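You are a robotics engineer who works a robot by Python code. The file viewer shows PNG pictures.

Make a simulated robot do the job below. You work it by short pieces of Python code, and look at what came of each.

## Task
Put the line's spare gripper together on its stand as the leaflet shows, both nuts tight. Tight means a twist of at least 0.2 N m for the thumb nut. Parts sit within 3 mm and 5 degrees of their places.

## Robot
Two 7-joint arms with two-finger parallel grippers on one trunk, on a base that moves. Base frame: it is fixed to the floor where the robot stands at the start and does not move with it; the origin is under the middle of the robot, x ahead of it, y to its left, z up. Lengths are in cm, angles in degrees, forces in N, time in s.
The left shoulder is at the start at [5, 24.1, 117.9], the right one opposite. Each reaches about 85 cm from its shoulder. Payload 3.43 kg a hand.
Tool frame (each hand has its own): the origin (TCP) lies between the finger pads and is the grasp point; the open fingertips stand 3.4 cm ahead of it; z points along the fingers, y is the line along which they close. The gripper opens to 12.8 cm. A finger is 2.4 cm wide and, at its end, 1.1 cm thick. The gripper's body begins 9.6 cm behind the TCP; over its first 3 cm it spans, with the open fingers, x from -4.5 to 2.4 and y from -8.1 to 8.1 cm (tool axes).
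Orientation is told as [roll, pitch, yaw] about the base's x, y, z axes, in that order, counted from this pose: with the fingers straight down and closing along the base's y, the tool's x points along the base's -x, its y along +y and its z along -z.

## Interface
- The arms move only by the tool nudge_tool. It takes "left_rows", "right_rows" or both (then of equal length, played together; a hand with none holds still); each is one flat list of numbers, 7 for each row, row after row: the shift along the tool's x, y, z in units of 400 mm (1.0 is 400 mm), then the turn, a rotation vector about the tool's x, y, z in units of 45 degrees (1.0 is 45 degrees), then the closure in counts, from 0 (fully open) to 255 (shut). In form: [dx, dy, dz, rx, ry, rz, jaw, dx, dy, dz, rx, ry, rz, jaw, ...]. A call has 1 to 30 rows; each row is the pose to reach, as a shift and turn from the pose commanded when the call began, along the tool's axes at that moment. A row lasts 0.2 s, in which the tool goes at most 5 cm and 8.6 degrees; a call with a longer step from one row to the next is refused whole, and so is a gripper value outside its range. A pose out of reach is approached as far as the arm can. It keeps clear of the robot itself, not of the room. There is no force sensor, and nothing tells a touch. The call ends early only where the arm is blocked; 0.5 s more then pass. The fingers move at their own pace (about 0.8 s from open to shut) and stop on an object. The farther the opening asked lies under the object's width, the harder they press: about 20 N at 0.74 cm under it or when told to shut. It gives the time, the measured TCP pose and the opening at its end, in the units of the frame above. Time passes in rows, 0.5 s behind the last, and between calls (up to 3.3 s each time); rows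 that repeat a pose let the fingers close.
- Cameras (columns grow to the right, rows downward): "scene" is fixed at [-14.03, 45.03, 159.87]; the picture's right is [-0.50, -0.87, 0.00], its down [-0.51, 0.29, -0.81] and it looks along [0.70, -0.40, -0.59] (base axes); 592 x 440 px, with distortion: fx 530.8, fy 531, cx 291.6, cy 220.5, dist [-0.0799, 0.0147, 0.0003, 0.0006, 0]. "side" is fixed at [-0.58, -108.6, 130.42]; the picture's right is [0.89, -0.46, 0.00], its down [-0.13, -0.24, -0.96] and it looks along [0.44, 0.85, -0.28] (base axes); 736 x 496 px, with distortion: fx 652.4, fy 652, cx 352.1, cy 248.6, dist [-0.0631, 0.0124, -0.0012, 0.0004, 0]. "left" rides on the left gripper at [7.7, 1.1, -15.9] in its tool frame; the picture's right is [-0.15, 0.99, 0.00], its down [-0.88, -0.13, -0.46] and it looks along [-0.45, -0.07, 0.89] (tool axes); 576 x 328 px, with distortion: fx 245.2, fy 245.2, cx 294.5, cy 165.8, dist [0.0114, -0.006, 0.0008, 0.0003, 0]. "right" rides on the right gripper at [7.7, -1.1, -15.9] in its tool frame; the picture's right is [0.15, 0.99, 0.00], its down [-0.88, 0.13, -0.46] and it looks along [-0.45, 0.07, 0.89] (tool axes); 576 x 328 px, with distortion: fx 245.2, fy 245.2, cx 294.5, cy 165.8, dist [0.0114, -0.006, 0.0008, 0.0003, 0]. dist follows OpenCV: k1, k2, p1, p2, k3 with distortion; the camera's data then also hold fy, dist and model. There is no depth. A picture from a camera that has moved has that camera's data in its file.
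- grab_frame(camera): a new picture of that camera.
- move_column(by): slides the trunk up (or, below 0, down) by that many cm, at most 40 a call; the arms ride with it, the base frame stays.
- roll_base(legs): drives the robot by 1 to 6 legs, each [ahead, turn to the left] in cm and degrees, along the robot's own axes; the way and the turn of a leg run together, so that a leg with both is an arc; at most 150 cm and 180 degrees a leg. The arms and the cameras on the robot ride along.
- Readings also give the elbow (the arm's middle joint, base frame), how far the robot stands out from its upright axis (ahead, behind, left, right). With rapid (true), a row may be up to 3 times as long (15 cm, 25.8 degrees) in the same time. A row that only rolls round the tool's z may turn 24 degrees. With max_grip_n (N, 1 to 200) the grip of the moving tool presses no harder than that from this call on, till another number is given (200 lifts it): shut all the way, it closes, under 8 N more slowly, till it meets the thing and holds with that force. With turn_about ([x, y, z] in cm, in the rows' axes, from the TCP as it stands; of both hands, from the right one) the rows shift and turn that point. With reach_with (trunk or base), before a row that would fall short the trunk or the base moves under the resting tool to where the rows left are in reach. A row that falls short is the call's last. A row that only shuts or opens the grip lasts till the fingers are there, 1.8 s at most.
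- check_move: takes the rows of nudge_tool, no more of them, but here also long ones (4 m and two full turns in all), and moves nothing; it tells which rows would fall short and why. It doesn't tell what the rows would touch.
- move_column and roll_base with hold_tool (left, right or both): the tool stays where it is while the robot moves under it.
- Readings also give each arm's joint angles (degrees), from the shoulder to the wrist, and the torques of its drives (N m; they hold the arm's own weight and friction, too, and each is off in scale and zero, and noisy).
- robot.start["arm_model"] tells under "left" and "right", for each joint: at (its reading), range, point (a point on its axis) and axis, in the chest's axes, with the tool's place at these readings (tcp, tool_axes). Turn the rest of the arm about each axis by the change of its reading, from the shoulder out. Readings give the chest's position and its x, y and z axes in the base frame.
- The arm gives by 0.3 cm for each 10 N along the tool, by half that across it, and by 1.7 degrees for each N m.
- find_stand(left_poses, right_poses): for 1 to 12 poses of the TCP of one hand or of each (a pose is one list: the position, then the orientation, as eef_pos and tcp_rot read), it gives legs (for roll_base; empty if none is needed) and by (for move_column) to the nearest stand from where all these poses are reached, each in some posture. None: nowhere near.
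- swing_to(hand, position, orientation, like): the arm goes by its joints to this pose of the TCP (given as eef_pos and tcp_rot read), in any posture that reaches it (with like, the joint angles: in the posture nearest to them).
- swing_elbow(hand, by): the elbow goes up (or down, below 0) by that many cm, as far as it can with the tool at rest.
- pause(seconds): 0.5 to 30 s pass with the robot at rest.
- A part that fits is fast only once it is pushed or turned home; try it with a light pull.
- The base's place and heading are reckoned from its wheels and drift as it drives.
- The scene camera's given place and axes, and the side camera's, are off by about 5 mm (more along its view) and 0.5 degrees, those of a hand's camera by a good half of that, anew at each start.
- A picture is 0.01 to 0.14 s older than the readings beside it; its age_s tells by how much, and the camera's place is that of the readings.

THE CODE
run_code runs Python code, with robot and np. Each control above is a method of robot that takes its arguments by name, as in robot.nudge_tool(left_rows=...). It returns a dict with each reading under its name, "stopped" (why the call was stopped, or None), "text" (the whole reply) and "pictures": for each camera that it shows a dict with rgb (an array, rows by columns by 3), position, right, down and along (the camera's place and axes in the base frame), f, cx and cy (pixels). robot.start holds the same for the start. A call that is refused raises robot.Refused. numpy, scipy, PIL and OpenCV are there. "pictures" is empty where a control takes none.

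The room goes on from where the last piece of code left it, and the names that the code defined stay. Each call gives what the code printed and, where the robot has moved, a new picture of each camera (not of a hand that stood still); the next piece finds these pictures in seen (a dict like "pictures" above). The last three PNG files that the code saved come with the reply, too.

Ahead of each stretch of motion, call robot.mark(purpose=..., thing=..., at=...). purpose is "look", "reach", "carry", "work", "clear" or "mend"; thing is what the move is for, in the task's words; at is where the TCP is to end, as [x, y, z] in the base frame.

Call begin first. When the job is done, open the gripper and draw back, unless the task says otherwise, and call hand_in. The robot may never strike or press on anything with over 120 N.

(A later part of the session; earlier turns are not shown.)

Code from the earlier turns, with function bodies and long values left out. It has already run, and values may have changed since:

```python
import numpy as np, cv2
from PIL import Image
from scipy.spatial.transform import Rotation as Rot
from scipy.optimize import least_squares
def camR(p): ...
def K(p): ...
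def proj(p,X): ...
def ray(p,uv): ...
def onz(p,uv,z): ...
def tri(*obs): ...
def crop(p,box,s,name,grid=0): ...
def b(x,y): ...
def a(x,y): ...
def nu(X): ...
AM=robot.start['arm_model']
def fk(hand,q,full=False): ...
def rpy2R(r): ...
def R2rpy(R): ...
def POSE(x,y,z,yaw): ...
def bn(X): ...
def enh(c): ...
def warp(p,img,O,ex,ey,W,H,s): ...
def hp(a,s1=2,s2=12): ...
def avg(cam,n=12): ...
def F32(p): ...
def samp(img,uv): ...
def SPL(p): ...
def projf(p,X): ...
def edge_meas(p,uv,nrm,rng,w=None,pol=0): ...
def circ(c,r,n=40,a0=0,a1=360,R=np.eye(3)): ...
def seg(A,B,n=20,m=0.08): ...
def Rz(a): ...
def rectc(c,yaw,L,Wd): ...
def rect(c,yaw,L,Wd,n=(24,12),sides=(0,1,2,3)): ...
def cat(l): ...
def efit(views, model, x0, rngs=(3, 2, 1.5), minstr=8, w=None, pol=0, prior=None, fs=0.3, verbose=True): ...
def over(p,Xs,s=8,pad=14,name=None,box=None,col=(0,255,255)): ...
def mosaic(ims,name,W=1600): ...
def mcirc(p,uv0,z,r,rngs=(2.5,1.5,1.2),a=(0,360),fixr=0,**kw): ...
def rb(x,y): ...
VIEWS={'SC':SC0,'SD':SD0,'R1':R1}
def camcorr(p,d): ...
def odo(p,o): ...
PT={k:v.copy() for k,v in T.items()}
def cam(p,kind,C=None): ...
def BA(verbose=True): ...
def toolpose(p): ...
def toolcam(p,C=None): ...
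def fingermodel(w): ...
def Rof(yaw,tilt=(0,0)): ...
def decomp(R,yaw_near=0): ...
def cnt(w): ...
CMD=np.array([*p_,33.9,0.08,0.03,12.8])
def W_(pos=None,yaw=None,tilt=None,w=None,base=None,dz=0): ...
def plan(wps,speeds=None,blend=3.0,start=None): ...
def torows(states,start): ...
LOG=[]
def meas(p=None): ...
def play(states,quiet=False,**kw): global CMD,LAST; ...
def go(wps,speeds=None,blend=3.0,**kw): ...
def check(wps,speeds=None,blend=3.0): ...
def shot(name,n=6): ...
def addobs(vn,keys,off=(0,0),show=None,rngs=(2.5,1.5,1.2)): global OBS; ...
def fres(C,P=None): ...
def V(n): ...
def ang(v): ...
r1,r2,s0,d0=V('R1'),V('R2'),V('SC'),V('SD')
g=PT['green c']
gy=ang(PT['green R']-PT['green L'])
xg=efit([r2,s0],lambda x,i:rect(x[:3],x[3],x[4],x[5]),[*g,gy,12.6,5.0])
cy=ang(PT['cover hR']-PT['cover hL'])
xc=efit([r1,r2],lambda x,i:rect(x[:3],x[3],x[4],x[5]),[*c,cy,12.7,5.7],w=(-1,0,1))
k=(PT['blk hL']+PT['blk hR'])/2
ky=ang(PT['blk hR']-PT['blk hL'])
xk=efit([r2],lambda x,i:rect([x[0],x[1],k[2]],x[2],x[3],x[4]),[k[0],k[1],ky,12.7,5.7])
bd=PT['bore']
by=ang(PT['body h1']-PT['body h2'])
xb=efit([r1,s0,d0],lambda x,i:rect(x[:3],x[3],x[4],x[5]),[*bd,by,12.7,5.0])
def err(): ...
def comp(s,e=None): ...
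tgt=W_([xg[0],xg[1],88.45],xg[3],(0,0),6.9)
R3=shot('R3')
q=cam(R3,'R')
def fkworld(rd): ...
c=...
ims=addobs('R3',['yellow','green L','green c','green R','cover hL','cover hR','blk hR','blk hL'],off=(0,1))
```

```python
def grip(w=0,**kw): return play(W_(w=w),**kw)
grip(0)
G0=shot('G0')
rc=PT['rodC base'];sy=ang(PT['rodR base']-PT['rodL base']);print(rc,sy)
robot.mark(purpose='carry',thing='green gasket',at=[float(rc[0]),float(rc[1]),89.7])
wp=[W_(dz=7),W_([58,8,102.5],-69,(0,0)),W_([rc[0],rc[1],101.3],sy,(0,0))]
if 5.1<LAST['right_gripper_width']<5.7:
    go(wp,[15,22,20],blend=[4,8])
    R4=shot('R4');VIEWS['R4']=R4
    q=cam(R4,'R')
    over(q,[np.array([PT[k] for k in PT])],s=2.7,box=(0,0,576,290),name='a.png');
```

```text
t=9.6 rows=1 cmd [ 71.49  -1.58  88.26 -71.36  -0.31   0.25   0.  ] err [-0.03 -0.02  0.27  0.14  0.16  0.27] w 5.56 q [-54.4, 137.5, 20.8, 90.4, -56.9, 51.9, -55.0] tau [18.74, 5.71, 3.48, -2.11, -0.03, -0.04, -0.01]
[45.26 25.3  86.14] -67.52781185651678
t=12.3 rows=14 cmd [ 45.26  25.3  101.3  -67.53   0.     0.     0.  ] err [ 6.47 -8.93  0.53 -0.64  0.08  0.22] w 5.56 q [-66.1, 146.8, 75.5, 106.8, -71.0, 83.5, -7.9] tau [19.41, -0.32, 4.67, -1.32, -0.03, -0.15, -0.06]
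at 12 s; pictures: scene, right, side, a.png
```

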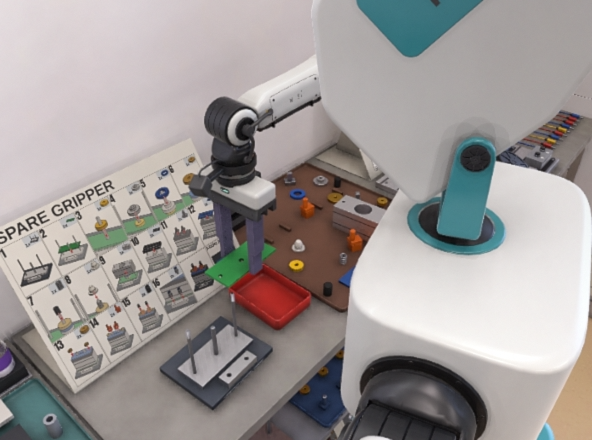

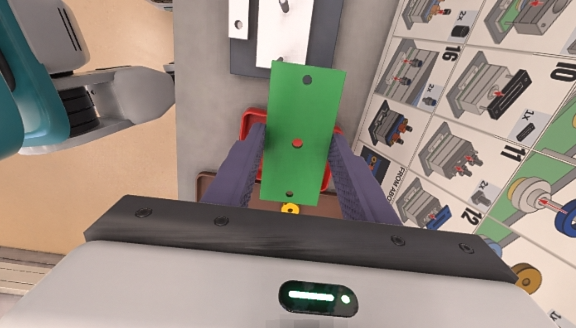

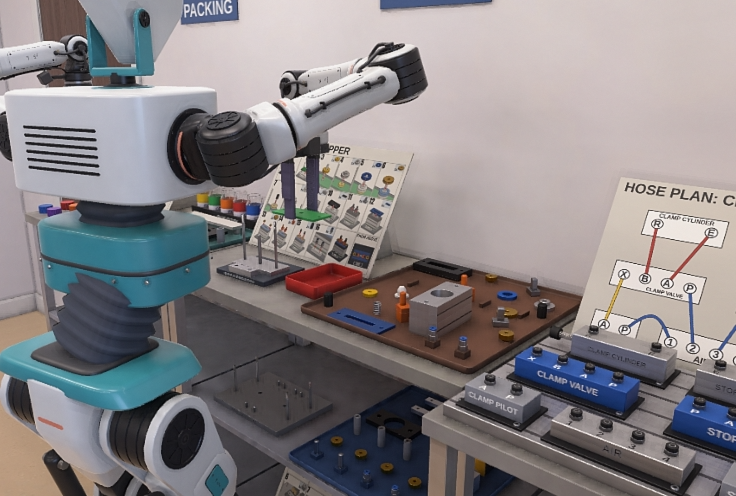

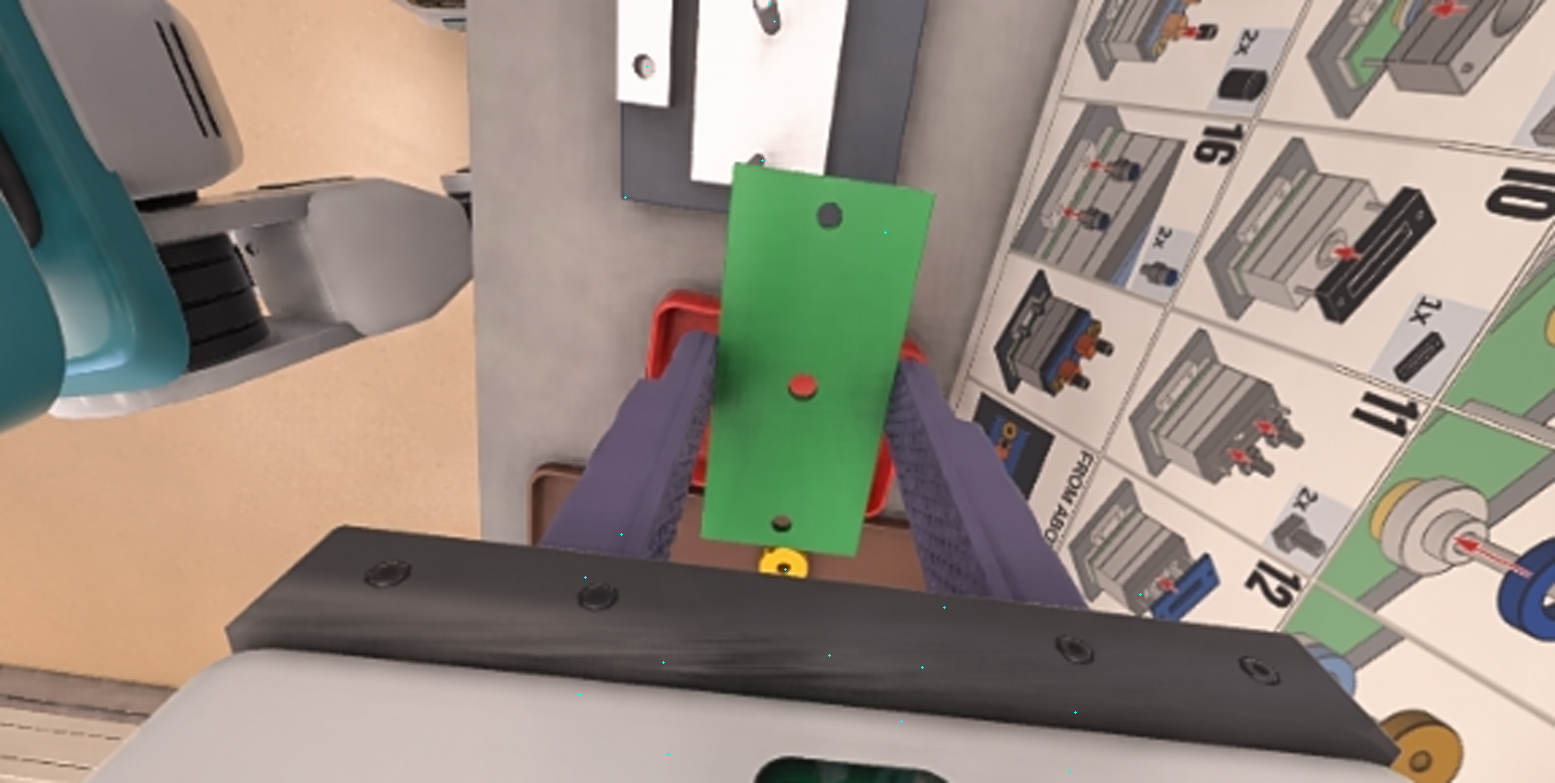

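```python
print(LAST['text'])
CH=np.array([10.37,3.08,117.93]);HD=33.9
RNG=np.array(AM['right']['range'])
def ik(pw,Rw,q0,ch=None,hd=None,free=True):
    ch=CH if ch is None else ch;A=Rz(HD if hd is None else hd)
    pt=A.T@(pw-ch);Rt=A.T@Rw
    def f(q):
        p,R=fk('right',q);return np.concatenate([p-pt,Rot.from_matrix(R@Rt.T).as_rotvec()*30,(q-q0)*1e-3])
    s=least_squares(f,np.clip(q0,RNG[:,0]+.1,RNG[:,1]-.1),bounds=(RNG[:,0],RNG[:,1]),max_nfev=40);return s.x,np.linalg.norm(f(s.x)[:6])
# closed-form sweep of the elbow's circle
def Ry_(a): return Rot.from_euler('y',a,degrees=True).as_matrix()
def Rx_(a): return Rot.from_euler('x',a,degrees=True).as_matrix()
SH=np.array([5,-24.11,0]);E0=np.array([2,0,-31.]);F0=np.array([-2,0,-30.]);RZ0=np.diag([-1.,1,-1])
def sweep(pw,Rw,ch=None,hd=None,step=3):
    ch=CH if ch is None else ch;A=Rz(HD if hd is None else hd)
    Rt=A.T@Rw;Wv=A.T@(pw-ch)-Rt[:,2]*23.6-SH;d=np.linalg.norm(Wv)
    qs=np.arange(8,160,0.05);c,s=np.cos(np.radians(qs)),np.sin(np.radians(qs))
    vx=E0[0]+c*F0[0]-s*F0[2];vz=E0[2]+s*F0[0]+c*F0[2];ds=np.hypot(vx,vz)
    if d>ds[0]: return np.zeros((0,11))
    q4=np.interp(-d,-ds,qs);v=E0+Ry_(-q4)@F0;w=Wv/d
    Ra=Rot.align_vectors([w,np.array([0,0,1.])],[v/d,E0],weights=[1e4,1])[0]
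    sw=np.arange(-180,180,step);R3=Rot.from_rotvec(np.radians(sw)[:,None]*w)*Ra
    e=-R3.as_euler('YXZ',degrees=True);Rw_=(R3*Rot.from_euler('y',-q4,degrees=True)).inv()*Rot.from_matrix(Rt@RZ0.T);wr=-Rw_.as_euler('ZYZ',degrees=True)
    el=(R3.apply(E0)+SH)@A.T+ch;out=[];wrap=lambda a:(a+180)%360-180
    for br in(0,1):
        ee=e if br==0 else np.stack([wrap(e[:,0]+180),wrap(180-e[:,1]),wrap(e[:,2]+180)],1)
        for wb in(0,1):
            ww=wr if wb==0 else np.stack([wrap(wr[:,0]+180),-wr[:,1],wrap(wr[:,2]+180)],1)
            Q=np.column_stack([ee,np.full(len(sw),q4),ww]);ok=((Q>=RNG[:,0])&(Q<=RNG[:,1])).all(1)
            out.append(np.column_stack([Q,sw,el])[ok])
    return np.vstack(out)
def summ(pw,yaw,tilt=(0,0),**kw):
    S=sweep(np.array(pw,float),Rof(yaw,tilt),**kw);o=[]
    for nm,m in(('hi',S[:,1]>90),('lo',S[:,1]<=90)):
        for wn,m2 in(('+',S[:,5]>0),('-',S[:,5]<0)):
            s=S[m&m2]
            if len(s):
                mg=np.minimum(s[:,:7]-RNG[:,0],RNG[:,1]-s[:,:7])[:,[0,1,2,4,5,6]].min(1);bq=s[np.argmax(mg)]
                o.append(f"{nm}{wn} n={len(s)} sw[{s[:,7].min():.0f},{s[:,7].max():.0f}] mg={mg.max():.0f} q={np.round(bq[:7]).astype(int).tolist()} ez={bq[10]:.0f}")
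    return ' | '.join(o)
m=meas();print(m,summ(m[:3],m[3]))
KEY={'stand lo':([45.3,25.3,89.5],-67.5),'stand hi':([45.3,25.3,104],-67.5),'port':([39.7,25.3,92],-157),'gasket':([71.4,-1.5,88.5],-71),'guide':([80.9,5.6,88],109),'cover':([50.9,-11.3,88],-70),'cover hi':([50.9,-11.3,100],-70),'piston':([85.4,-22,88],-70),'fit2':([58.9,-31.4,89],-70),'body':([63.4,-19,92],-156),'body hi':([63.4,-19,106],-156)}
for k,(p_,y_) in KEY.items(): print(k,summ(p_,y_))
```

```text
time: 12.3
left_eef_pos: [14.26, 61.66, 110.19]
left_tcp_rot: [0.0, 0.1, 33.9]
left_gripper_width: 12.79
left_joint angles: [-1.7, 108.3, 16.6, 102.4, -68.7, 99.8, -162.8]
left_joint torques: [7.24, 12.76, 4.22, -0.91, 0.04, -0.12, -0.09]
left_elbow: [-13.32, 51.39, 127.83]
right_eef_pos: [51.84, 16.49, 101.94]
right_tcp_rot: [-0.1, 0.1, -68.3]
right_gripper_width: 5.56
right_joint angles: [-66.1, 146.8, 75.5, 106.8, -71.0, 83.5, -7.9]
right_joint torques: [19.41, -0.32, 4.67, -1.32, -0.03, -0.15, -0.06]
right_elbow: [56.98, -13.05, 127.98]
right hand out of reach, approached as far as the arm can: row 11 (row 11: joint 1, 2 at its end (1 is at the shoulder); short by 3.9 cm and 0.0 degrees)
right joints allow a turn about the tool's z of: [180.0, -160.0]
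trunk travel left (down, up): [-35.0, 5.1]
robot x, y, heading: [10.31, 3.08, 33.9]
stands out: [48.7, 28.0, 59.9, 45.8]
chest position: [10.45, 3.14, 117.65]
chest axes: [[0.8302, 0.5575, 0.0003], [-0.5575, 0.8302, 0.0], [-0.0002, -0.0002, 1.0]]
[ 51.73  16.36 101.83 -68.16   0.08   0.22] hi+ n=1 sw[72,72] mg=0 q=[-65, 147, 74, 107, -71, 82, -8] ez=129 | hi- n=1 sw[72,72] mg=0 q=[-65, 147, 74, 107, 109, -82, 172] ez=129 | lo+ n=29 sw[27,111] mg=35 q=[118, 32, -110, 107, -69, 80, -9] ez=130 | lo- n=16 sw[27,72] mg=12 q=[138, 21, -135, 107, 131, -61, 159] ez=139
stand lo lo+ n=37 sw[21,129] mg=37 q=[95, 14, -104, 97, -87, 77, 4] ez=120 | lo- n=6 sw[21,36] mg=5 q=[126, -7, -142, 97, 137, -42, 165] ez=135
stand hi lo+ n=35 sw[9,111] mg=36 q=[119, 13, -107, 95, -62, 79, -4] ez=132 | lo- n=13 sw[15,51] mg=13 q=[140, 1, -132, 95, 146, -61, 159] ez=141
port lo+ n=40 sw[6,123] mg=33 q=[95, 10, -99, 103, -87, 81, 103] ez=120 | lo- n=38 sw[12,123] mg=33 q=[95, 10, -99, 103, 93, -81, -77] ez=120
gasket hi+ n=11 sw[30,60] mg=11 q=[-55, 135, 24, 91, -61, 53, -53] ez=129 | hi- n=11 sw[30,60] mg=11 q=[-55, 135, 24, 91, 119, -53, 127] ez=129 | lo+ n=46 sw[-135,135] mg=38 q=[96, 61, -109, 91, -87, 76, -46] ez=119 | lo- n=46 sw[-135,135] mg=38 q=[96, 61, -109, 91, 93, -76, 134] ez=119
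guide lo+ n=85 sw[-162,162] mg=37 q=[91, 38, -107, 51, -79, 78, 117] ez=118 | lo- n=96 sw[-180,177] mg=37 q=[91, 38, -107, 51, 101, -78, -63] ez=118
cover hi+ n=24 sw[21,90] mg=46 q=[5, 100, -27, 141, -100, 69, -26] ez=123 | hi- n=24 sw[21,90] mg=20 q=[92, 95, -108, 141, 77, -80, 152] ez=117 | lo+ n=12 sw[87,120] mg=27 q=[-39, 79, 26, 141, -106, 88, -30] ez=113 | lo- n=18 sw[-48,120] mg=23 q=[-34, 77, 22, 141, 74, -91, 149] ez=112
cover hi hi+ n=24 sw[36,105] mg=35 q=[24, 111, -17, 142, -72, 80, -33] ez=128 | hi- n=24 sw[36,105] mg=28 q=[18, 119, -15, 142, 111, -72, 144] ez=132 | lo+ n=11 sw[-33,111] mg=13 q=[-51, 85, 68, 142, -79, 102, -28] ez=117 | lo- n=11 sw[-33,111] mg=13 q=[-51, 85, 68, 142, 101, -102, 152] ez=117
piston lo+ n=85 sw[-162,162] mg=37 q=[91, 62, -110, 42, -75, 78, -97] ez=118 | lo- n=96 sw[-180,177] mg=37 q=[91, 22, 109, 42, -105, -78, 41] ez=118
fit2 hi+ n=45 sw[-6,126] mg=28 q=[74, 119, -91, 116, -90, 73, -79] ez=121 | hi- n=40 sw[9,126] mg=28 q=[74, 119, -91, 116, 90, -73, 101] ez=121 | lo+ n=51 sw[-126,126] mg=17 q=[153, 34, 124, 116, 15, 23, -152] ez=140 | lo- n=51 sw[-126,126] mg=35 q=[112, 13, 112, 116, -100, -57, -18] ez=129
body hi+ n=31 sw[15,105] mg=42 q=[26, 104, -40, 116, -84, 73, 27] ez=124 | hi- n=27 sw[27,105] mg=20 q=[70, 98, -76, 116, 90, -83, -152] ez=119 | lo+ n=53 sw[-120,120] mg=21 q=[126, -1, 126, 116, 64, 48, -82] ez=135 | lo- n=48 sw[-120,120] mg=21 q=[126, -1, 126, 116, -116, -48, 98] ez=135
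body hi hi+ n=26 sw[33,108] mg=29 q=[21, 117, -18, 112, -65, 86, 21] ez=131 | hi- n=22 sw[45,108] mg=18 q=[32, 105, -20, 112, 107, -97, -154] ez=125 | lo+ n=39 sw[-108,108] mg=19 q=[151, -3, 125, 112, 31, 57, -59] ez=144 | lo- n=33 sw[-108,108] mg=18 q=[149, -5, 123, 112, -146, -59, 119] ez=144
at 12 s; pictures: none, as the robot has not moved
```

```python
def jpath(qa,qb,n=11):
    out=[]
    for t in np.linspace(0,1,n):
        p,R=fk('right',np.array(qa)*(1-t)+np.array(qb)*t);A=Rz(HD);p=A@p+CH;R=A@R;y,tl_=decomp(R,-70);out.append([*bn(p),y,np.linalg.norm(tl_)])
    return np.array(out)
def dev(P):
    a,b_=P[0,:3],P[-1,:3];d=b_-a;t=np.clip((P[:,:3]-a)@d/max(d@d,1e-9),0,1);return np.linalg.norm(P[:,:3]-a-t[:,None]*d,axis=1).max()
qnow=LAST['right_joint angles']
P=jpath(qnow,[119,13,-107,95,-62,79,-4]);print(P,dev(P))
def best(pw,yaw,qref,tilt=(0,0)):
    S=sweep(np.array(pw,float),Rof(yaw,tilt));return S[np.argmin(np.abs(S[:,:7]-qref).sum(1))]
for pw in ([55,5,103],[56,0,103],[55,-5,103],[56,-10,103]):
    S=sweep(np.array(pw,float),Rof(-68));S=S[(S[:,5]>0)&(S[:,7]>0)]
    print(pw);print(np.round(S[::4][:,[0,1,2,3,4,5,6,7,10]]))
```

```text
[[  54.32   -1.14  102.12  -68.24    0.21]
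 [  61.49  -13.43  106.43  -88.57    6.99]
 [  63.38  -24.44  108.86 -107.17    8.81]
 [  62.57  -30.85  107.48 -120.79   13.65]
 [  61.83  -30.66  103.75 -127.21   24.7 ]
 [  61.86  -24.11  100.82 -125.33   36.96]
 [  61.25  -13.64  100.7  -115.4    45.72]
 [  58.43   -2.71  102.72  -99.98   47.17]
 [  53.82    5.6   104.46  -84.     39.37]
 [  50.3     9.63  104.34  -72.26   22.93]
 [  51.05    9.27  103.84  -67.17    0.22]] 31.298959203405172
[55, 5, 103]
[[ 149.   41. -145.  119.  -56.   66.  -28.   51.  138.]
 [ 140.   48. -132.  119.  -63.   75.  -23.   63.  134.]
 [ 126.   54. -116.  119.  -70.   84.  -19.   75.  129.]
 [ 109.   57.  -95.  119.  -76.   94.  -15.   87.  124.]
 [  90.   56.  -73.  119.  -81.  105.  -13.   99.  119.]
 [ -26.  146.   27.  119.  -49.   60.  -34.   42.  141.]
 [ -33.  137.   37.  119.  -58.   68.  -27.   54.  137.]
 [ -43.  130.   51.  119.  -65.   77.  -22.   66.  132.]
 [ -58.  125.   69.  119.  -71.   87.  -18.   78.  128.]]
[56, 0, 103]
[[ 152.   54. -145.  123.  -63.   74.  -30.   63.  134.]
 [ 138.   62. -128.  123.  -69.   84.  -25.   75.  129.]
 [ 116.   66. -102.  123.  -75.   94.  -22.   87.  124.]
 [  90.   66.  -72.  123.  -80.  105.  -20.   99.  119.]
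 [ -16.  145.   14.  123.  -46.   57.  -43.   39.  142.]
 [ -21.  135.   23.  123.  -56.   65.  -35.   51.  138.]
 [ -28.  126.   35.  123.  -63.   74.  -30.   63.  134.]
 [ -42.  118.   52.  123.  -69.   84.  -25.   75.  129.]
 [ -64.  114.   78.  123.  -75.   94.  -22.   87.  124.]]
[55, -5, 103]
[[ 156.   70. -144.  129.  -70.   86.  -30.   78.  128.]
 [ 125.   77. -109.  129.  -74.   97.  -26.   90.  123.]
 [  80.   76.  -60.  129.  -79.  107.  -24.  102.  117.]
 [  -6.  143.    2.  129.  -47.   56.  -49.   39.  142.]
 [  -7.  132.    8.  129.  -56.   64.  -41.   51.  139.]
 [ -11.  122.   17.  129.  -63.   74.  -35.   63.  134.]
 [ -20.  112.   31.  129.  -68.   84.  -30.   75.  129.]
 [ -45.  104.   59.  129.  -73.   94.  -27.   87.  124.]]
[56, -10, 103]
[[ 142.   87. -124.  130.  -76.  102.  -35.   96.  120.]
 [  37.   81.  -14.  130.  -81.  113.  -33.  108.  115.]
 [   4.  137.   -9.  130.  -51.   60.  -55.   45.  141.]
 [   6.  127.   -5.  130.  -59.   69.  -48.   57.  136.]
 [   7.  116.   -1.  130.  -66.   79.  -43.   69.  132.]
 [   5.  105.    6.  130.  -71.   89.  -39.   81.  127.]
 [ -13.   95.   30.  130.  -75.   99.  -35.   93.  121.]]
at 12 s; pictures: none, as the robot has not moved
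```

```python
for pw in ([55,0,104],[55,-5,104],[55,-9,104]):
    S=sweep(np.array(pw,float),Rof(-68));S=S[(S[:,5]>0)&(S[:,7]>0)]
    for sw in (54,72):
        qa=S[(S[:,1]>90)&(S[:,7]==sw)][0][:7]
        lo=S[(S[:,1]<=90)&(S[:,0]>60)]
        qb=lo[np.argmin(np.abs(lo[:,0]-100))][:7]
        for nm,qq in(('inplace',qb),('stand',np.array([108,16,-98,95,-69,85,-2]))):
            P=jpath(qa,qq,21);print(pw,sw,nm,np.round(qq),'dev',dev(P).round(1),'minz',P[:,2].min().round(1),'n range',P[:,0].min().round(1),P[:,0].max().round(1),'tilt',P[:,4].max().round(1))
m=meas();CMD[:6]=m
st=plan([W_([45.3,25.3,102],-67.5)])
r=robot.check_move(right_rows=torows(st,CMD));print(r['text'],r.keys())
```

```text
[55, 0, 104] 54 inplace [ 99.  66. -80. 124. -77. 103. -18.] dev 10.1 minz 102.0 n range 50.9 52.8 tilt 16.7
[55, 0, 104] 54 stand [108  16 -98  95 -69  85  -2] dev 7.6 minz 101.0 n range 50.2 57.0 tilt 45.4
[55, 0, 104] 72 inplace [ 99.  66. -80. 124. -77. 103. -18.] dev 9.8 minz 102.0 n range 51.3 52.8 tilt 13.8
[55, 0, 104] 72 stand [108  16 -98  95 -69  85  -2] dev 7.6 minz 100.1 n range 49.6 56.2 tilt 45.2
[55, -5, 104] 54 inplace [105.  77. -86. 128. -75. 103. -25.] dev 6.3 minz 102.2 n range 48.7 50.5 tilt 14.3
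[55, -5, 104] 54 stand [108  16 -98  95 -69  85  -2] dev 5.6 minz 100.8 n range 50.2 55.4 tilt 43.5
[55, -5, 104] 72 inplace [105.  77. -86. 128. -75. 103. -25.] dev 5.2 minz 102.4 n range 49.3 50.5 tilt 10.6
[55, -5, 104] 72 stand [108  16 -98  95 -69  85  -2] dev 4.9 minz 100.6 n range 49.6 54.5 tilt 42.6
[55, -9, 104] 54 inplace [101.  85. -80. 131. -75. 105. -31.] dev 4.3 minz 102.4 n range 47.1 49.1 tilt 10.8
[55, -9, 104] 54 stand [108  16 -98  95 -69  85  -2] dev 5.6 minz 100.5 n range 49.1 54.6 tilt 41.5
[55, -9, 104] 72 inplace [101.  85. -80. 131. -75. 105. -31.] dev 3.0 minz 102.8 n range 48.0 49.1 tilt 7.0
[55, -9, 104] 72 stand [108  16 -98  95 -69  85  -2] dev 4.6 minz 100.7 n range 49.1 53.6 tilt 38.9
right hand would fall short: row 1, 2, 3, 4, 5 (row 1: joint 1, 2 at its end (1 is at the shoulder); short by 0.7 cm and 0.0 degrees; another posture of the arm reaches the last pose; with reach_with the robot looks for a place from which the rows are in reach) dict_keys(['stopped', 'text', 'right hand would fall short', 'pictures'])
at 12 s; pictures: scene, side
```

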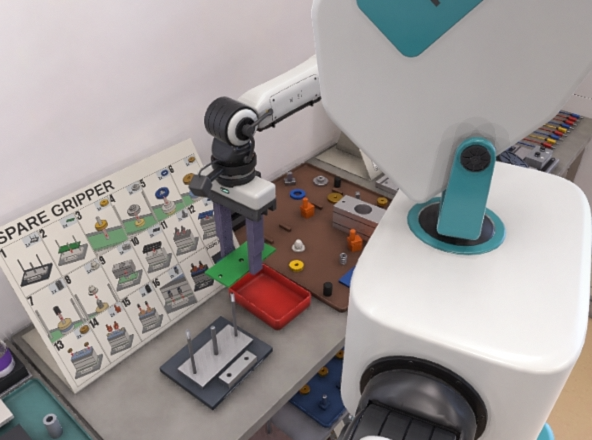

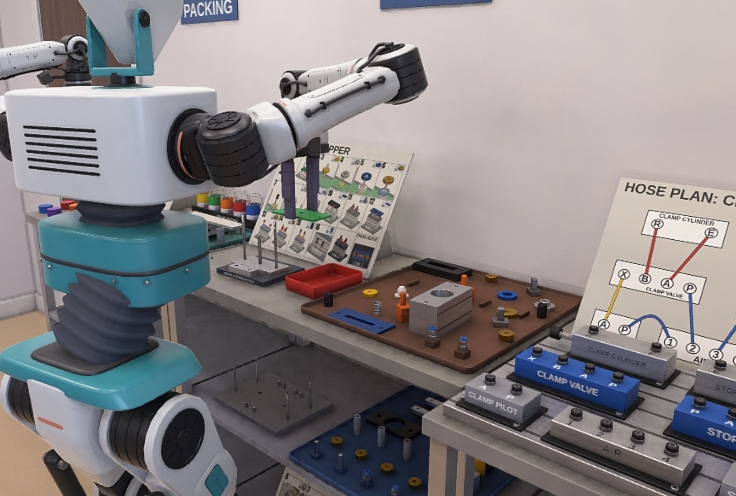

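```python
Xa,_=tri((s0,(190.5,138)),(d0,(413.3,152.5)));Xb,_=tri((s0,(250,268)),(d0,(368.5,278.5)));Xc_,_=tri((s0,(75,393)),(d0,(247.5,243)))
lex=(Xb-Xc_)/np.linalg.norm(Xb-Xc_);ley=(Xb-Xa)/np.linalg.norm(Xb-Xa);LO=Xa-(Xb-Xc_)
def leaf(p,x0,y0,w,h,s=0.02,name='a.png'):
    q=cam(p,'R');Wp=warp(q,F32(p),LO+lex*x0+ley*y0,lex,ley,int(w/s),int(h/s),s);Wp=Wp+0.8*(Wp-cv2.GaussianBlur(Wp,(0,0),0.1/s))
    im=np.clip(Wp,0,255).astype(np.uint8)
    if name: Image.fromarray(im).save(name)
    return im
leaf(R4,19,11.5,23.5,18,0.016)
robot.mark(purpose='mend',thing='arm posture, for carrying the green gasket to the stand',at=[55,-4,105])
go([W_([55,-4,105],-68,(0,0))]);
```

```text
t=14.0 rows=7 cmd [ 55.  -4. 105. -68.   0.   0.   0.] err [ 0.28 -0.29  0.07 -0.08  0.28  0.09] w 5.56 q [-37.9, 108.0, 55.4, 126.7, -69.1, 93.8, -27.2] tau [10.0, 9.23, 4.25, -1.74, 0.0, 0.04, 0.05]
at 14 s; pictures: scene, right, side, a.png
```

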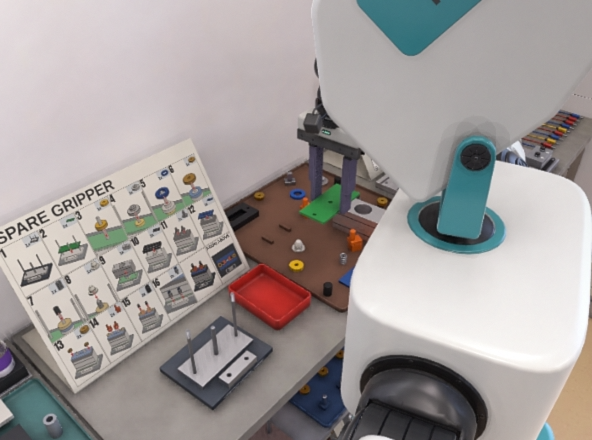

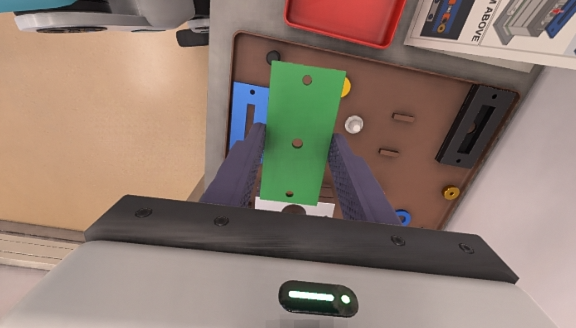

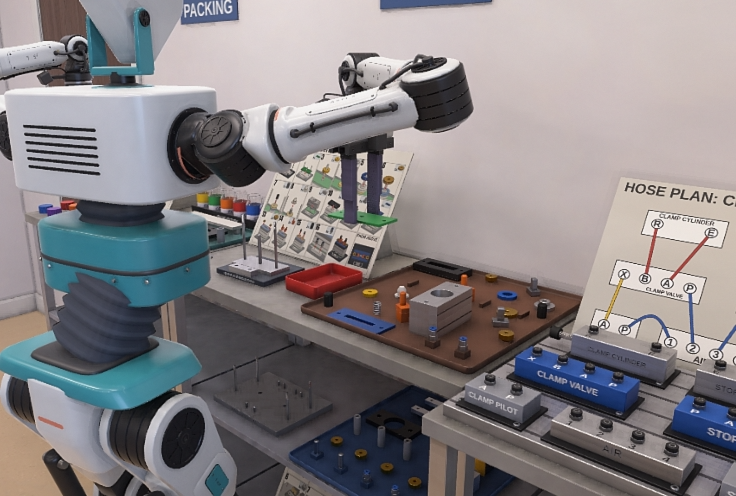

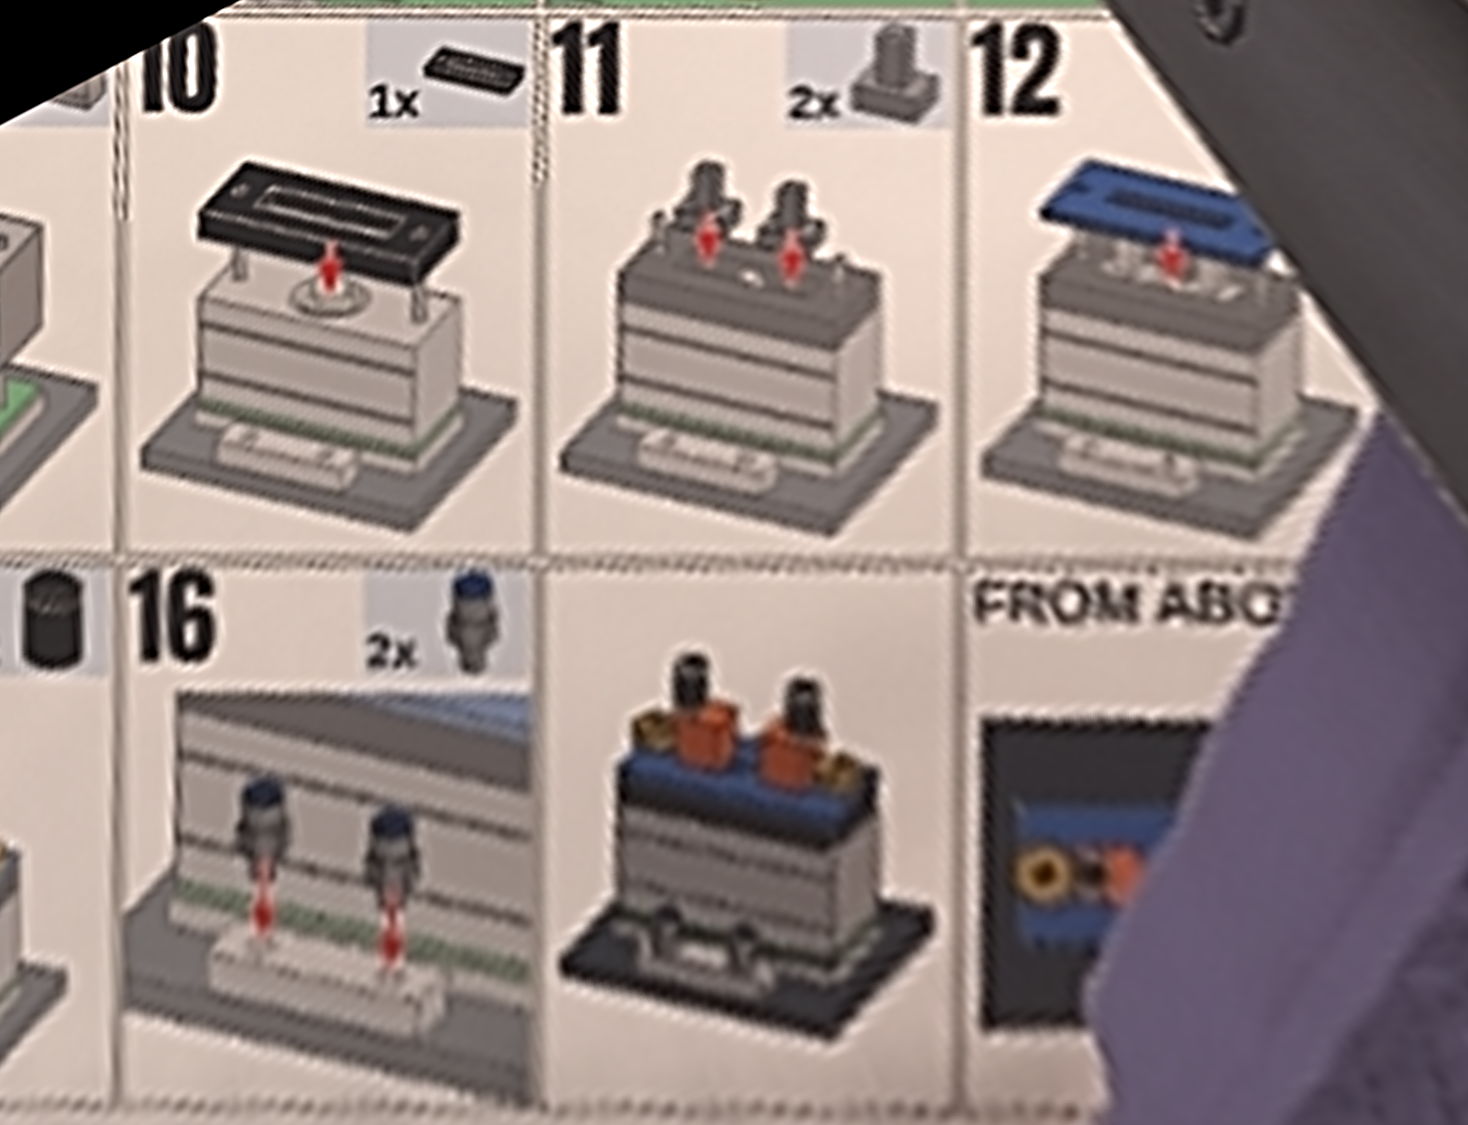

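```python
R5=shot('R5');VIEWS['R5']=R5
qb=best([52,5,105],-68,np.array([112,55,-98,118,-74,93,-15]));print(np.round(qb))
P=jpath(LAST['right_joint angles'],qb[:7],11);print(dev(P),P[:,2].min(),P[:,0].min(),P[:,0].max(),P[:,4].max())
r=robot.swing_to(hand='right',position=[52,5,105],orientation=[0,0,-68],like=[float(v) for v in qb[:7]]);LAST=r;print(r['text'])
CMD[:6]=[52,5,105,-68,0,0];print(meas())
_=robot.check_move(right_rows=torows(plan([W_([45.3,25.3,102],-67.5),W_([45.3,25.3,89.5],-67.5)]),CMD));print(_['text'])
```

```text
[116.  55. -98. 123. -70.  93. -11.  84.  56. -25. 126.]
3.7460339327511325 102.75290753128313 49.82622222076676 51.01967151598458 22.500652456735857
Traceback (most recent call last):
  File "code27", line 5, in <module>
    r=robot.swing_to(hand='right',position=[52,5,105],orientation=[0,0,-68],like=[float(v) for v in qb[:7]]);LAST=r;print(r['text'])
Refused: it found no way there; nothing moved
at 14 s; pictures: scene, side
```

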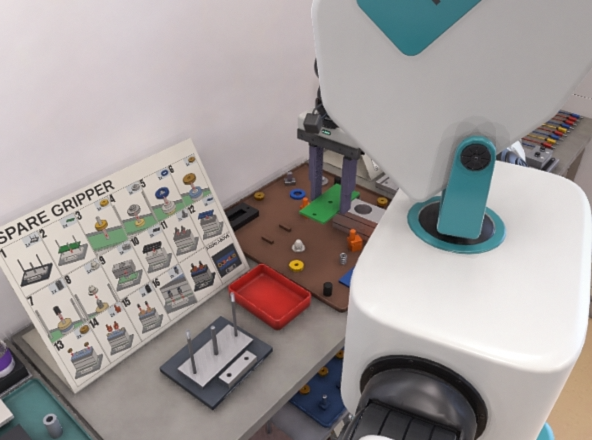

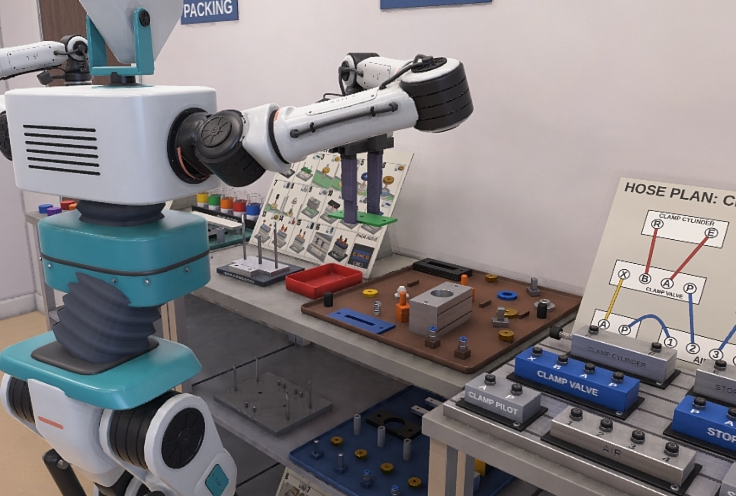

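```python
done=False
for pw,ref in (([54,-1,105],[112,68,-92,127,-73,100,-20]),([55,-4,105],[105,75,-86,128,-75,103,-25]),([55,-4,105],[125,72,-108,128,-72,95,-25]),([55,-4,105],[80,75,-60,128,-79,107,-24])):
    qb=best(pw,-68,np.array(ref));P=jpath(LAST['right_joint angles'],qb[:7],11);print(pw,np.round(qb),dev(P),P[:,2].min(),P[:,4].max())
    try:
        r=robot.swing_to(hand='right',position=pw,orientation=[0,0,-68],like=[float(v) for v in qb[:7]]);LAST=r;print(r['text']);CMD[:6]=[*pw,-68,0,0];done=True;break
    except robot.Refused as e: print('refused',e)
if done:
    print(meas())
    _=robot.check_move(right_rows=torows(plan([W_([45.3,25.3,102],-67.5),W_([45.3,25.3,89.5],-67.5)]),CMD));print(_['text'])
```

```text
[54, -1, 105] [109.  68. -89. 126. -73. 101. -18.  93.  54. -30. 122.] 4.9813962035166295 103.08621180245225 13.627908086711644
refused it found no way there; nothing moved
[55, -4, 105] [107.  74. -85. 127. -74. 104. -23.  96.  52. -33. 121.] 5.702490066633981 103.44627132540535 9.895599205601364
refused it found no way there; nothing moved
[55, -4, 105] [ 126.   74. -107.  127.  -71.   98.  -25.   90.   52.  -33.  124.] 5.376474360497623 103.22493358856137 12.647649294700024
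refused it found no way there; nothing moved
[55, -4, 105] [ 81.  72. -56. 127. -77. 111. -21. 105.  54. -32. 117.] 6.234466455981899 103.59813225739062 7.423230820995306
refused it found no way there; nothing moved
at 14 s; pictures: scene, side
```

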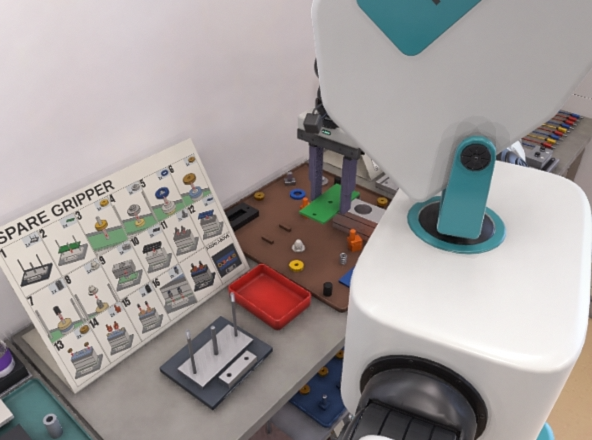

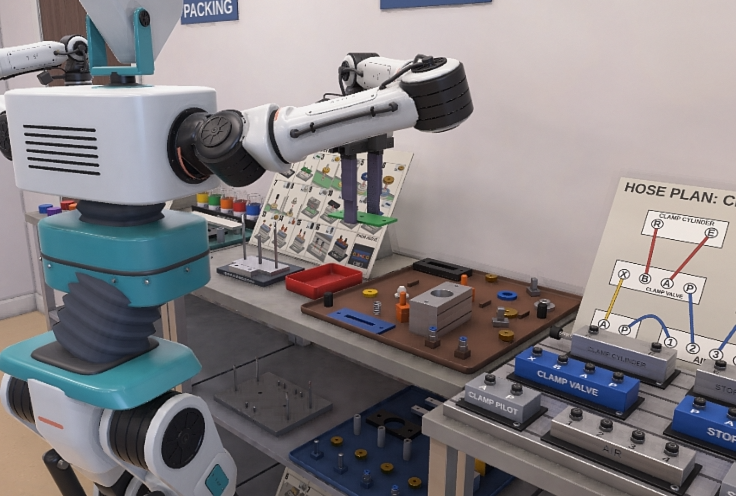

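```python
def chk(wps,start=None,speeds=None,blend=3.0):
    st=plan(wps,speeds,blend)
    if len(st)>30: st=st[np.linspace(0,len(st)-1,30).round().astype(int)]
    try: return robot.check_move(right_rows=torows(st,CMD))['text'][:230]
    except robot.Refused as e: return 'refused '+str(e)
for via in ([56,-12,103],[56,-16,103],[56,-20,103],[60,-25,103],[65,-30,103],[52,-14,103],[56,-16,97],[60,-25,97],[56,-14,110],[70,-40,100],[54,-10,96]):
    print(via,chk([W_(via),W_([54,6,103]),W_([45.3,25.3,102],-67.5)],blend=[0,3]))
print(robot.check_move(right_rows=torows(plan([W_([45.3,25.3,102],-67.5)]),CMD))['text'])
```

```text
[56, -12, 103] right hand would fall short: row 10, 11, 12, 13 (row 10: joint 1, 2 at its end (1 is at the shoulder); short by 1.2 cm and 0.0 degrees; another posture of the arm reaches the last pose; with reach_with the robot looks for a place 
[56, -16, 103] right hand would fall short: row 12, 13, 14, 15 (row 12: joint 1, 2 at its end (1 is at the shoulder); short by 1.3 cm and 0.0 degrees; another posture of the arm reaches the last pose; with reach_with the robot looks for a place 
[56, -20, 103] right hand would fall short: row 14, 15, 16, 17 (row 14: joint 1, 2 at its end (1 is at the shoulder); short by 1.7 cm and 0.0 degrees; another posture of the arm reaches the last pose; with reach_with the robot looks for a place 
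[60, -25, 103] right hand would fall short: row 16, 17, 18, 19 (row 16: joint 1, 2 at its end (1 is at the shoulder); short by 1.2 cm and 0.0 degrees; another posture of the arm reaches the last pose; with reach_with the robot looks for a place 
[65, -30, 103] right hand would fall short: row 19, 20, 21, 22 (row 19: joint 1, 2 at its end (1 is at the shoulder); short by 1.1 cm and 0.0 degrees; another posture of the arm reaches the last pose; with reach_with the robot looks for a place 
[52, -14, 103] right hand would fall short: row 11, 12, 13, 14 (row 11: joint 1, 2 at its end (1 is at the shoulder); short by 1.2 cm and 0.0 degrees; another posture of the arm reaches the last pose; with reach_with the robot looks for a place 
[56, -16, 97] right hand would fall short: row 13, 14, 15, 16 (row 13: joint 1, 2 at its end (1 is at the shoulder); short by 1.6 cm and 0.0 degrees; another posture of the arm reaches the last pose; with reach_with the robot looks for a place 
[60, -25, 97] right hand would fall short: row 17, 18, 19, 20 (row 17: joint 1, 2 at its end (1 is at the shoulder); short by 1.8 cm and 0.0 degrees; another posture of the arm reaches the last pose; with reach_with the robot looks for a place 
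[56, -14, 110] right hand would fall short: row 12, 13, 14, 15 (row 12: joint 1, 2 at its end (1 is at the shoulder); short by 1.8 cm and 0.0 degrees; another posture of the arm reaches the last pose; with reach_with the robot looks for a place 
[70, -40, 100] right hand would fall short: row 24, 25, 26, 27 (row 24: joint 1, 2 at its end (1 is at the shoulder); short by 1.0 cm and 0.0 degrees; another posture of the arm reaches the last pose; with reach_with the robot looks for a place 
[54, -10, 96] right hand would fall short: row 11, 12, 13, 14 (row 11: joint 1, 2 at its end (1 is at the shoulder); short by 1.7 cm and 0.0 degrees; another posture of the arm reaches the last pose; with reach_with the robot looks for a place 
right hand would fall short: row 7, 8, 9, 10 (row 7: joint 1, 2 at its end (1 is at the shoulder); short by 2.1 cm and 0.0 degrees; another posture of the arm reaches the last pose; with reach_with the robot looks for a place from which the rows are in reach)
at 14 s; pictures: scene, side
```

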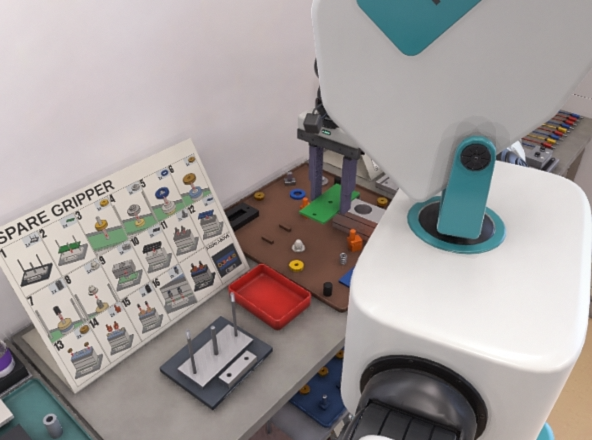

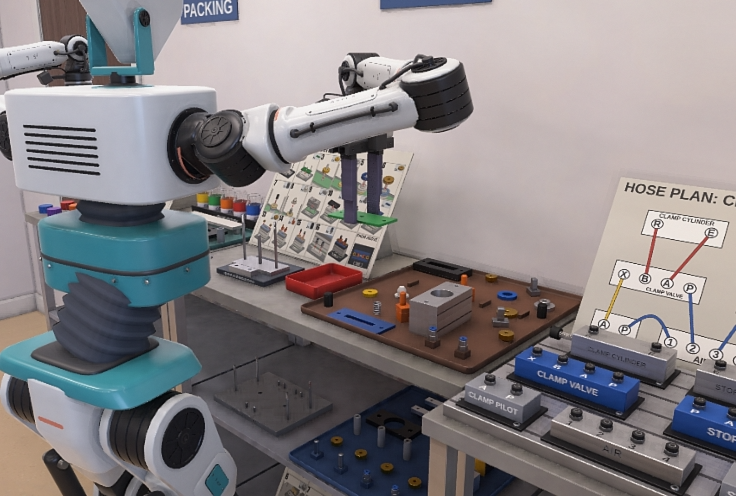

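```python
robot.mark(purpose='mend',thing='arm posture, for carrying the green gasket to the stand',at=[55.5,-14.5,101])
S=sweep(np.array([55.5,-14.5,101.]),Rof(-68),step=1);S=S[(S[:,5]>0)&(S[:,7]>70)&(S[:,7]<112)&(S[:,1]>90)];print(np.round(S[::3][:,[0,1,2,3,4,5,6,7,10]]))
go([W_([55.5,-14.5,101],-68,(0,0))]);print(LAST['right_elbow'],LAST['chest position'])
dz=LAST['chest position'][2]+0.3-LAST['right_elbow'][2]
r=robot.swing_elbow(hand='right',by=float(dz));LAST=r;print(r['right_joint angles'],r['right_elbow'],r['stopped'],meas())
print(chk([W_([52,5,103]),W_([45.3,25.3,102],-67.5),W_([45.3,25.3,89.5],-67.5)]))
```

```text
[[  27.  116.  -25.  132.  -70.   78.  -49.   71.  130.]
 [  30.  113.  -26.  132.  -71.   81.  -48.   74.  129.]
 [  33.  111.  -27.  132.  -72.   83.  -47.   77.  127.]
 [  37.  108.  -30.  132.  -74.   86.  -47.   80.  126.]
 [  41.  106.  -33.  132.  -75.   89.  -46.   83.  125.]
 [  47.  104.  -38.  132.  -76.   91.  -45.   86.  123.]
 [  55.  102.  -44.  132.  -77.   94.  -44.   89.  122.]
 [  66.  100.  -53.  132.  -78.   97.  -44.   92.  121.]
 [  80.   99.  -66.  132.  -79.  100.  -43.   95.  119.]
 [  98.   98.  -83.  132.  -80.  102.  -43.   98.  118.]
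 [ 118.   98. -101.  132.  -81.  105.  -42.  101.  116.]
 [ 135.   99. -117.  132.  -82.  108.  -42.  104.  115.]
 [ 149.  100. -129.  132.  -83.  111.  -41.  107.  114.]
 [ 159.  102. -137.  132.  -84.  113.  -41.  110.  113.]]
t=15.4 rows=5 cmd [ 55.5 -14.5 101.  -68.    0.    0.    0. ] err [ 0.12 -0.1   0.19 -0.08  0.23  0.02] w 5.56 q [-32.8, 79.7, 53.7, 131.8, -82.7, 110.9, -42.0] tau [5.49, 12.28, 3.9, -0.67, -0.01, -0.07, 0.09]
[44.11, -40.28, 113.93] [10.39, 3.11, 117.95]
[-57.5, 81.7, 76.0, 131.7, -81.0, 106.4, -42.6] [43.73, -40.87, 115.94] None [ 55.63 -14.57 101.21 -68.12   0.23   0.04]
right hand would fall short: row 9, 10, 11, 12, 13, 14 (row 9: joint 1, 2 at its end (1 is at the shoulder); short by 3.8 cm and 0.0 degrees; another posture of the arm reaches the last pose; with reach_with the robot looks for a
at 17 s; pictures: scene, right, side
```

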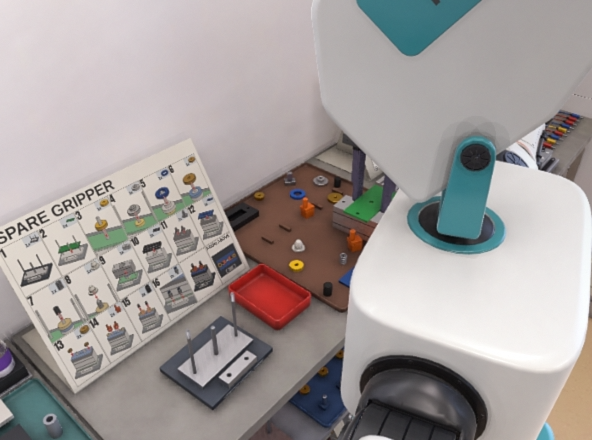

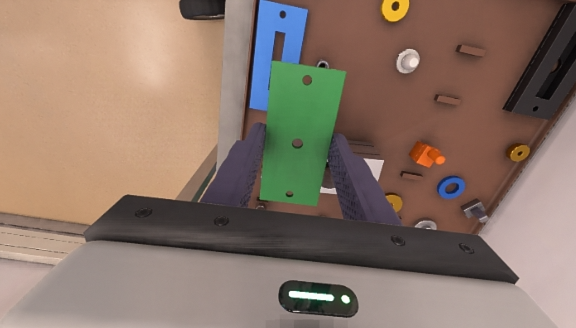

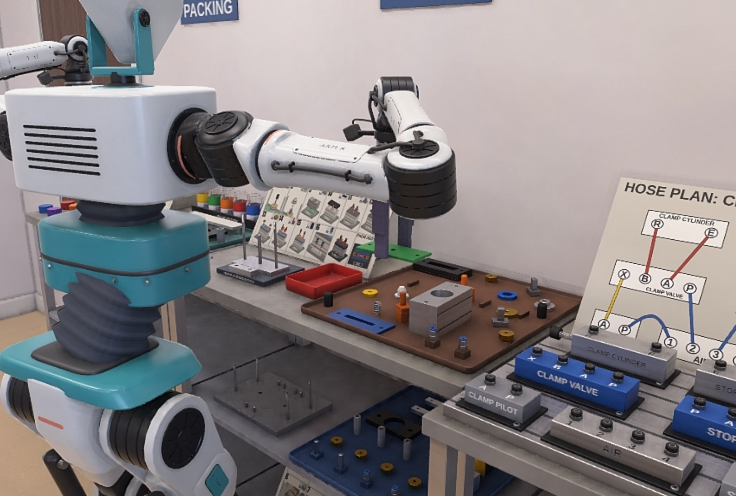

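```python
for via in ([[56,-12,96],[58,0,95]],[[58,-12,96],[68,-8,95]],[[55,-12,96],[53,8,95]],[[60,-14,96],[72,-14,96],[62,2,98]],[[55,-10,95.5],[55,-3,93],[55,4,93]]):
    print(via,chk([W_(v) for v in via]+[W_([50,14,102]),W_([45.3,25.3,102],-67.5)])[:140])
for pw in ([55.5,-14.5,101],[56,-11,98],[57,-7,96],[58,-2,95],[60,4,96]):
    S=sweep(np.array(pw,float),Rof(-68),step=1);S=S[(S[:,5]>0)&(S[:,7]>90)&(S[:,1]<90)];print(pw);print(np.round(S[::4][:,[0,1,2,3,4,5,6,7,10]]))
```

```text
[[56, -12, 96], [58, 0, 95]] right hand would fall short: row 10, 11, 12, 13 (row 10: joint 1, 2 at its end (1 is at the shoulder); short by 1.5 cm and 0.0 degrees; anot
[[58, -12, 96], [68, -8, 95]] right hand would fall short: row 12, 13, 14, 15 (row 12: joint 1, 2 at its end (1 is at the shoulder); short by 1.2 cm and 0.0 degrees; anot
[[55, -12, 96], [53, 8, 95]] right hand would fall short: row 10, 11, 12, 13 (row 10: joint 1, 2 at its end (1 is at the shoulder); short by 1.6 cm and 0.0 degrees; anot
[[60, -14, 96], [72, -14, 96], [62, 2, 98]] right hand would fall short: row 14, 15, 16, 17 (row 14: joint 1, 2 at its end (1 is at the shoulder); short by 1.3 cm and 0.0 degrees; anot
[[55, -10, 95.5], [55, -3, 93], [55, 4, 93]] right hand would fall short: row 10, 11, 12, 13 (row 10: joint 1, 2 at its end (1 is at the shoulder); short by 1.3 cm and 0.0 degrees; anot
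[55.5, -14.5, 101]
[[-62.  82.  79. 132. -81. 105. -42. 101. 116.]
 [-40.  81.  59. 132. -82. 109. -42. 105. 115.]
 [-24.  78.  45. 132. -84. 112. -41. 109. 113.]]
[56, -11, 98]
[[-47.  88.  56. 132. -85.  97. -37.  95. 118.]
 [ -9.  85.  19. 132. -86. 101. -37.  99. 116.]
 [ -0.  82.  13. 132. -88. 105. -37. 103. 114.]
 [  4.  78.  10. 132. -89. 108. -37. 107. 112.]
 [  7.  75.   9. 132. -91. 112. -37. 111. 110.]]
[57, -7, 96]
[[ 95.  83. -91. 129. -87.  92. -32.  91. 118.]
 [ 68.  82. -63. 129. -89.  96. -32.  95. 117.]
 [ 50.  80. -43. 129. -91. 100. -32.  99. 115.]
 [ 39.  77. -31. 129. -92. 103. -32. 103. 113.]
 [ 33.  74. -23. 129. -94. 107. -32. 107. 111.]
 [ 29.  71. -17. 129. -96. 110. -33. 111. 109.]
 [ 26.  67. -13. 129. -98. 114. -33. 115. 108.]]
[58, -2, 95]
[[  89.   72.  -88.  124.  -89.   91.  -27.   91.  118.]
 [  78.   72.  -75.  124.  -91.   95.  -27.   95.  116.]
 [  68.   70.  -64.  124.  -93.   99.  -27.   99.  114.]
 [  60.   69.  -54.  124.  -95.  102.  -27.  103.  112.]
 [  53.   66.  -45.  124.  -97.  106.  -28.  107.  111.]
 [  47.   64.  -38.  124.  -99.  109.  -28.  111.  109.]
 [  43.   61.  -33.  124. -101.  113.  -29.  115.  107.]]
[60, 4, 96]
[[  91.   60.  -88.  113.  -88.   92.  -25.   91.  118.]
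 [  85.   60.  -81.  113.  -90.   96.  -24.   95.  117.]
 [  79.   59.  -73.  113.  -93.   99.  -25.   99.  115.]
 [  73.   58.  -66.  113.  -95.  102.  -25.  103.  113.]
 [  67.   56.  -59.  113.  -97.  106.  -25.  107.  112.]
 [  63.   54.  -53.  113.  -99.  109.  -26.  111.  110.]
 [  58.   52.  -47.  113. -102.  112.  -26.  115.  108.]]
at 17 s; pictures: scene, side
```

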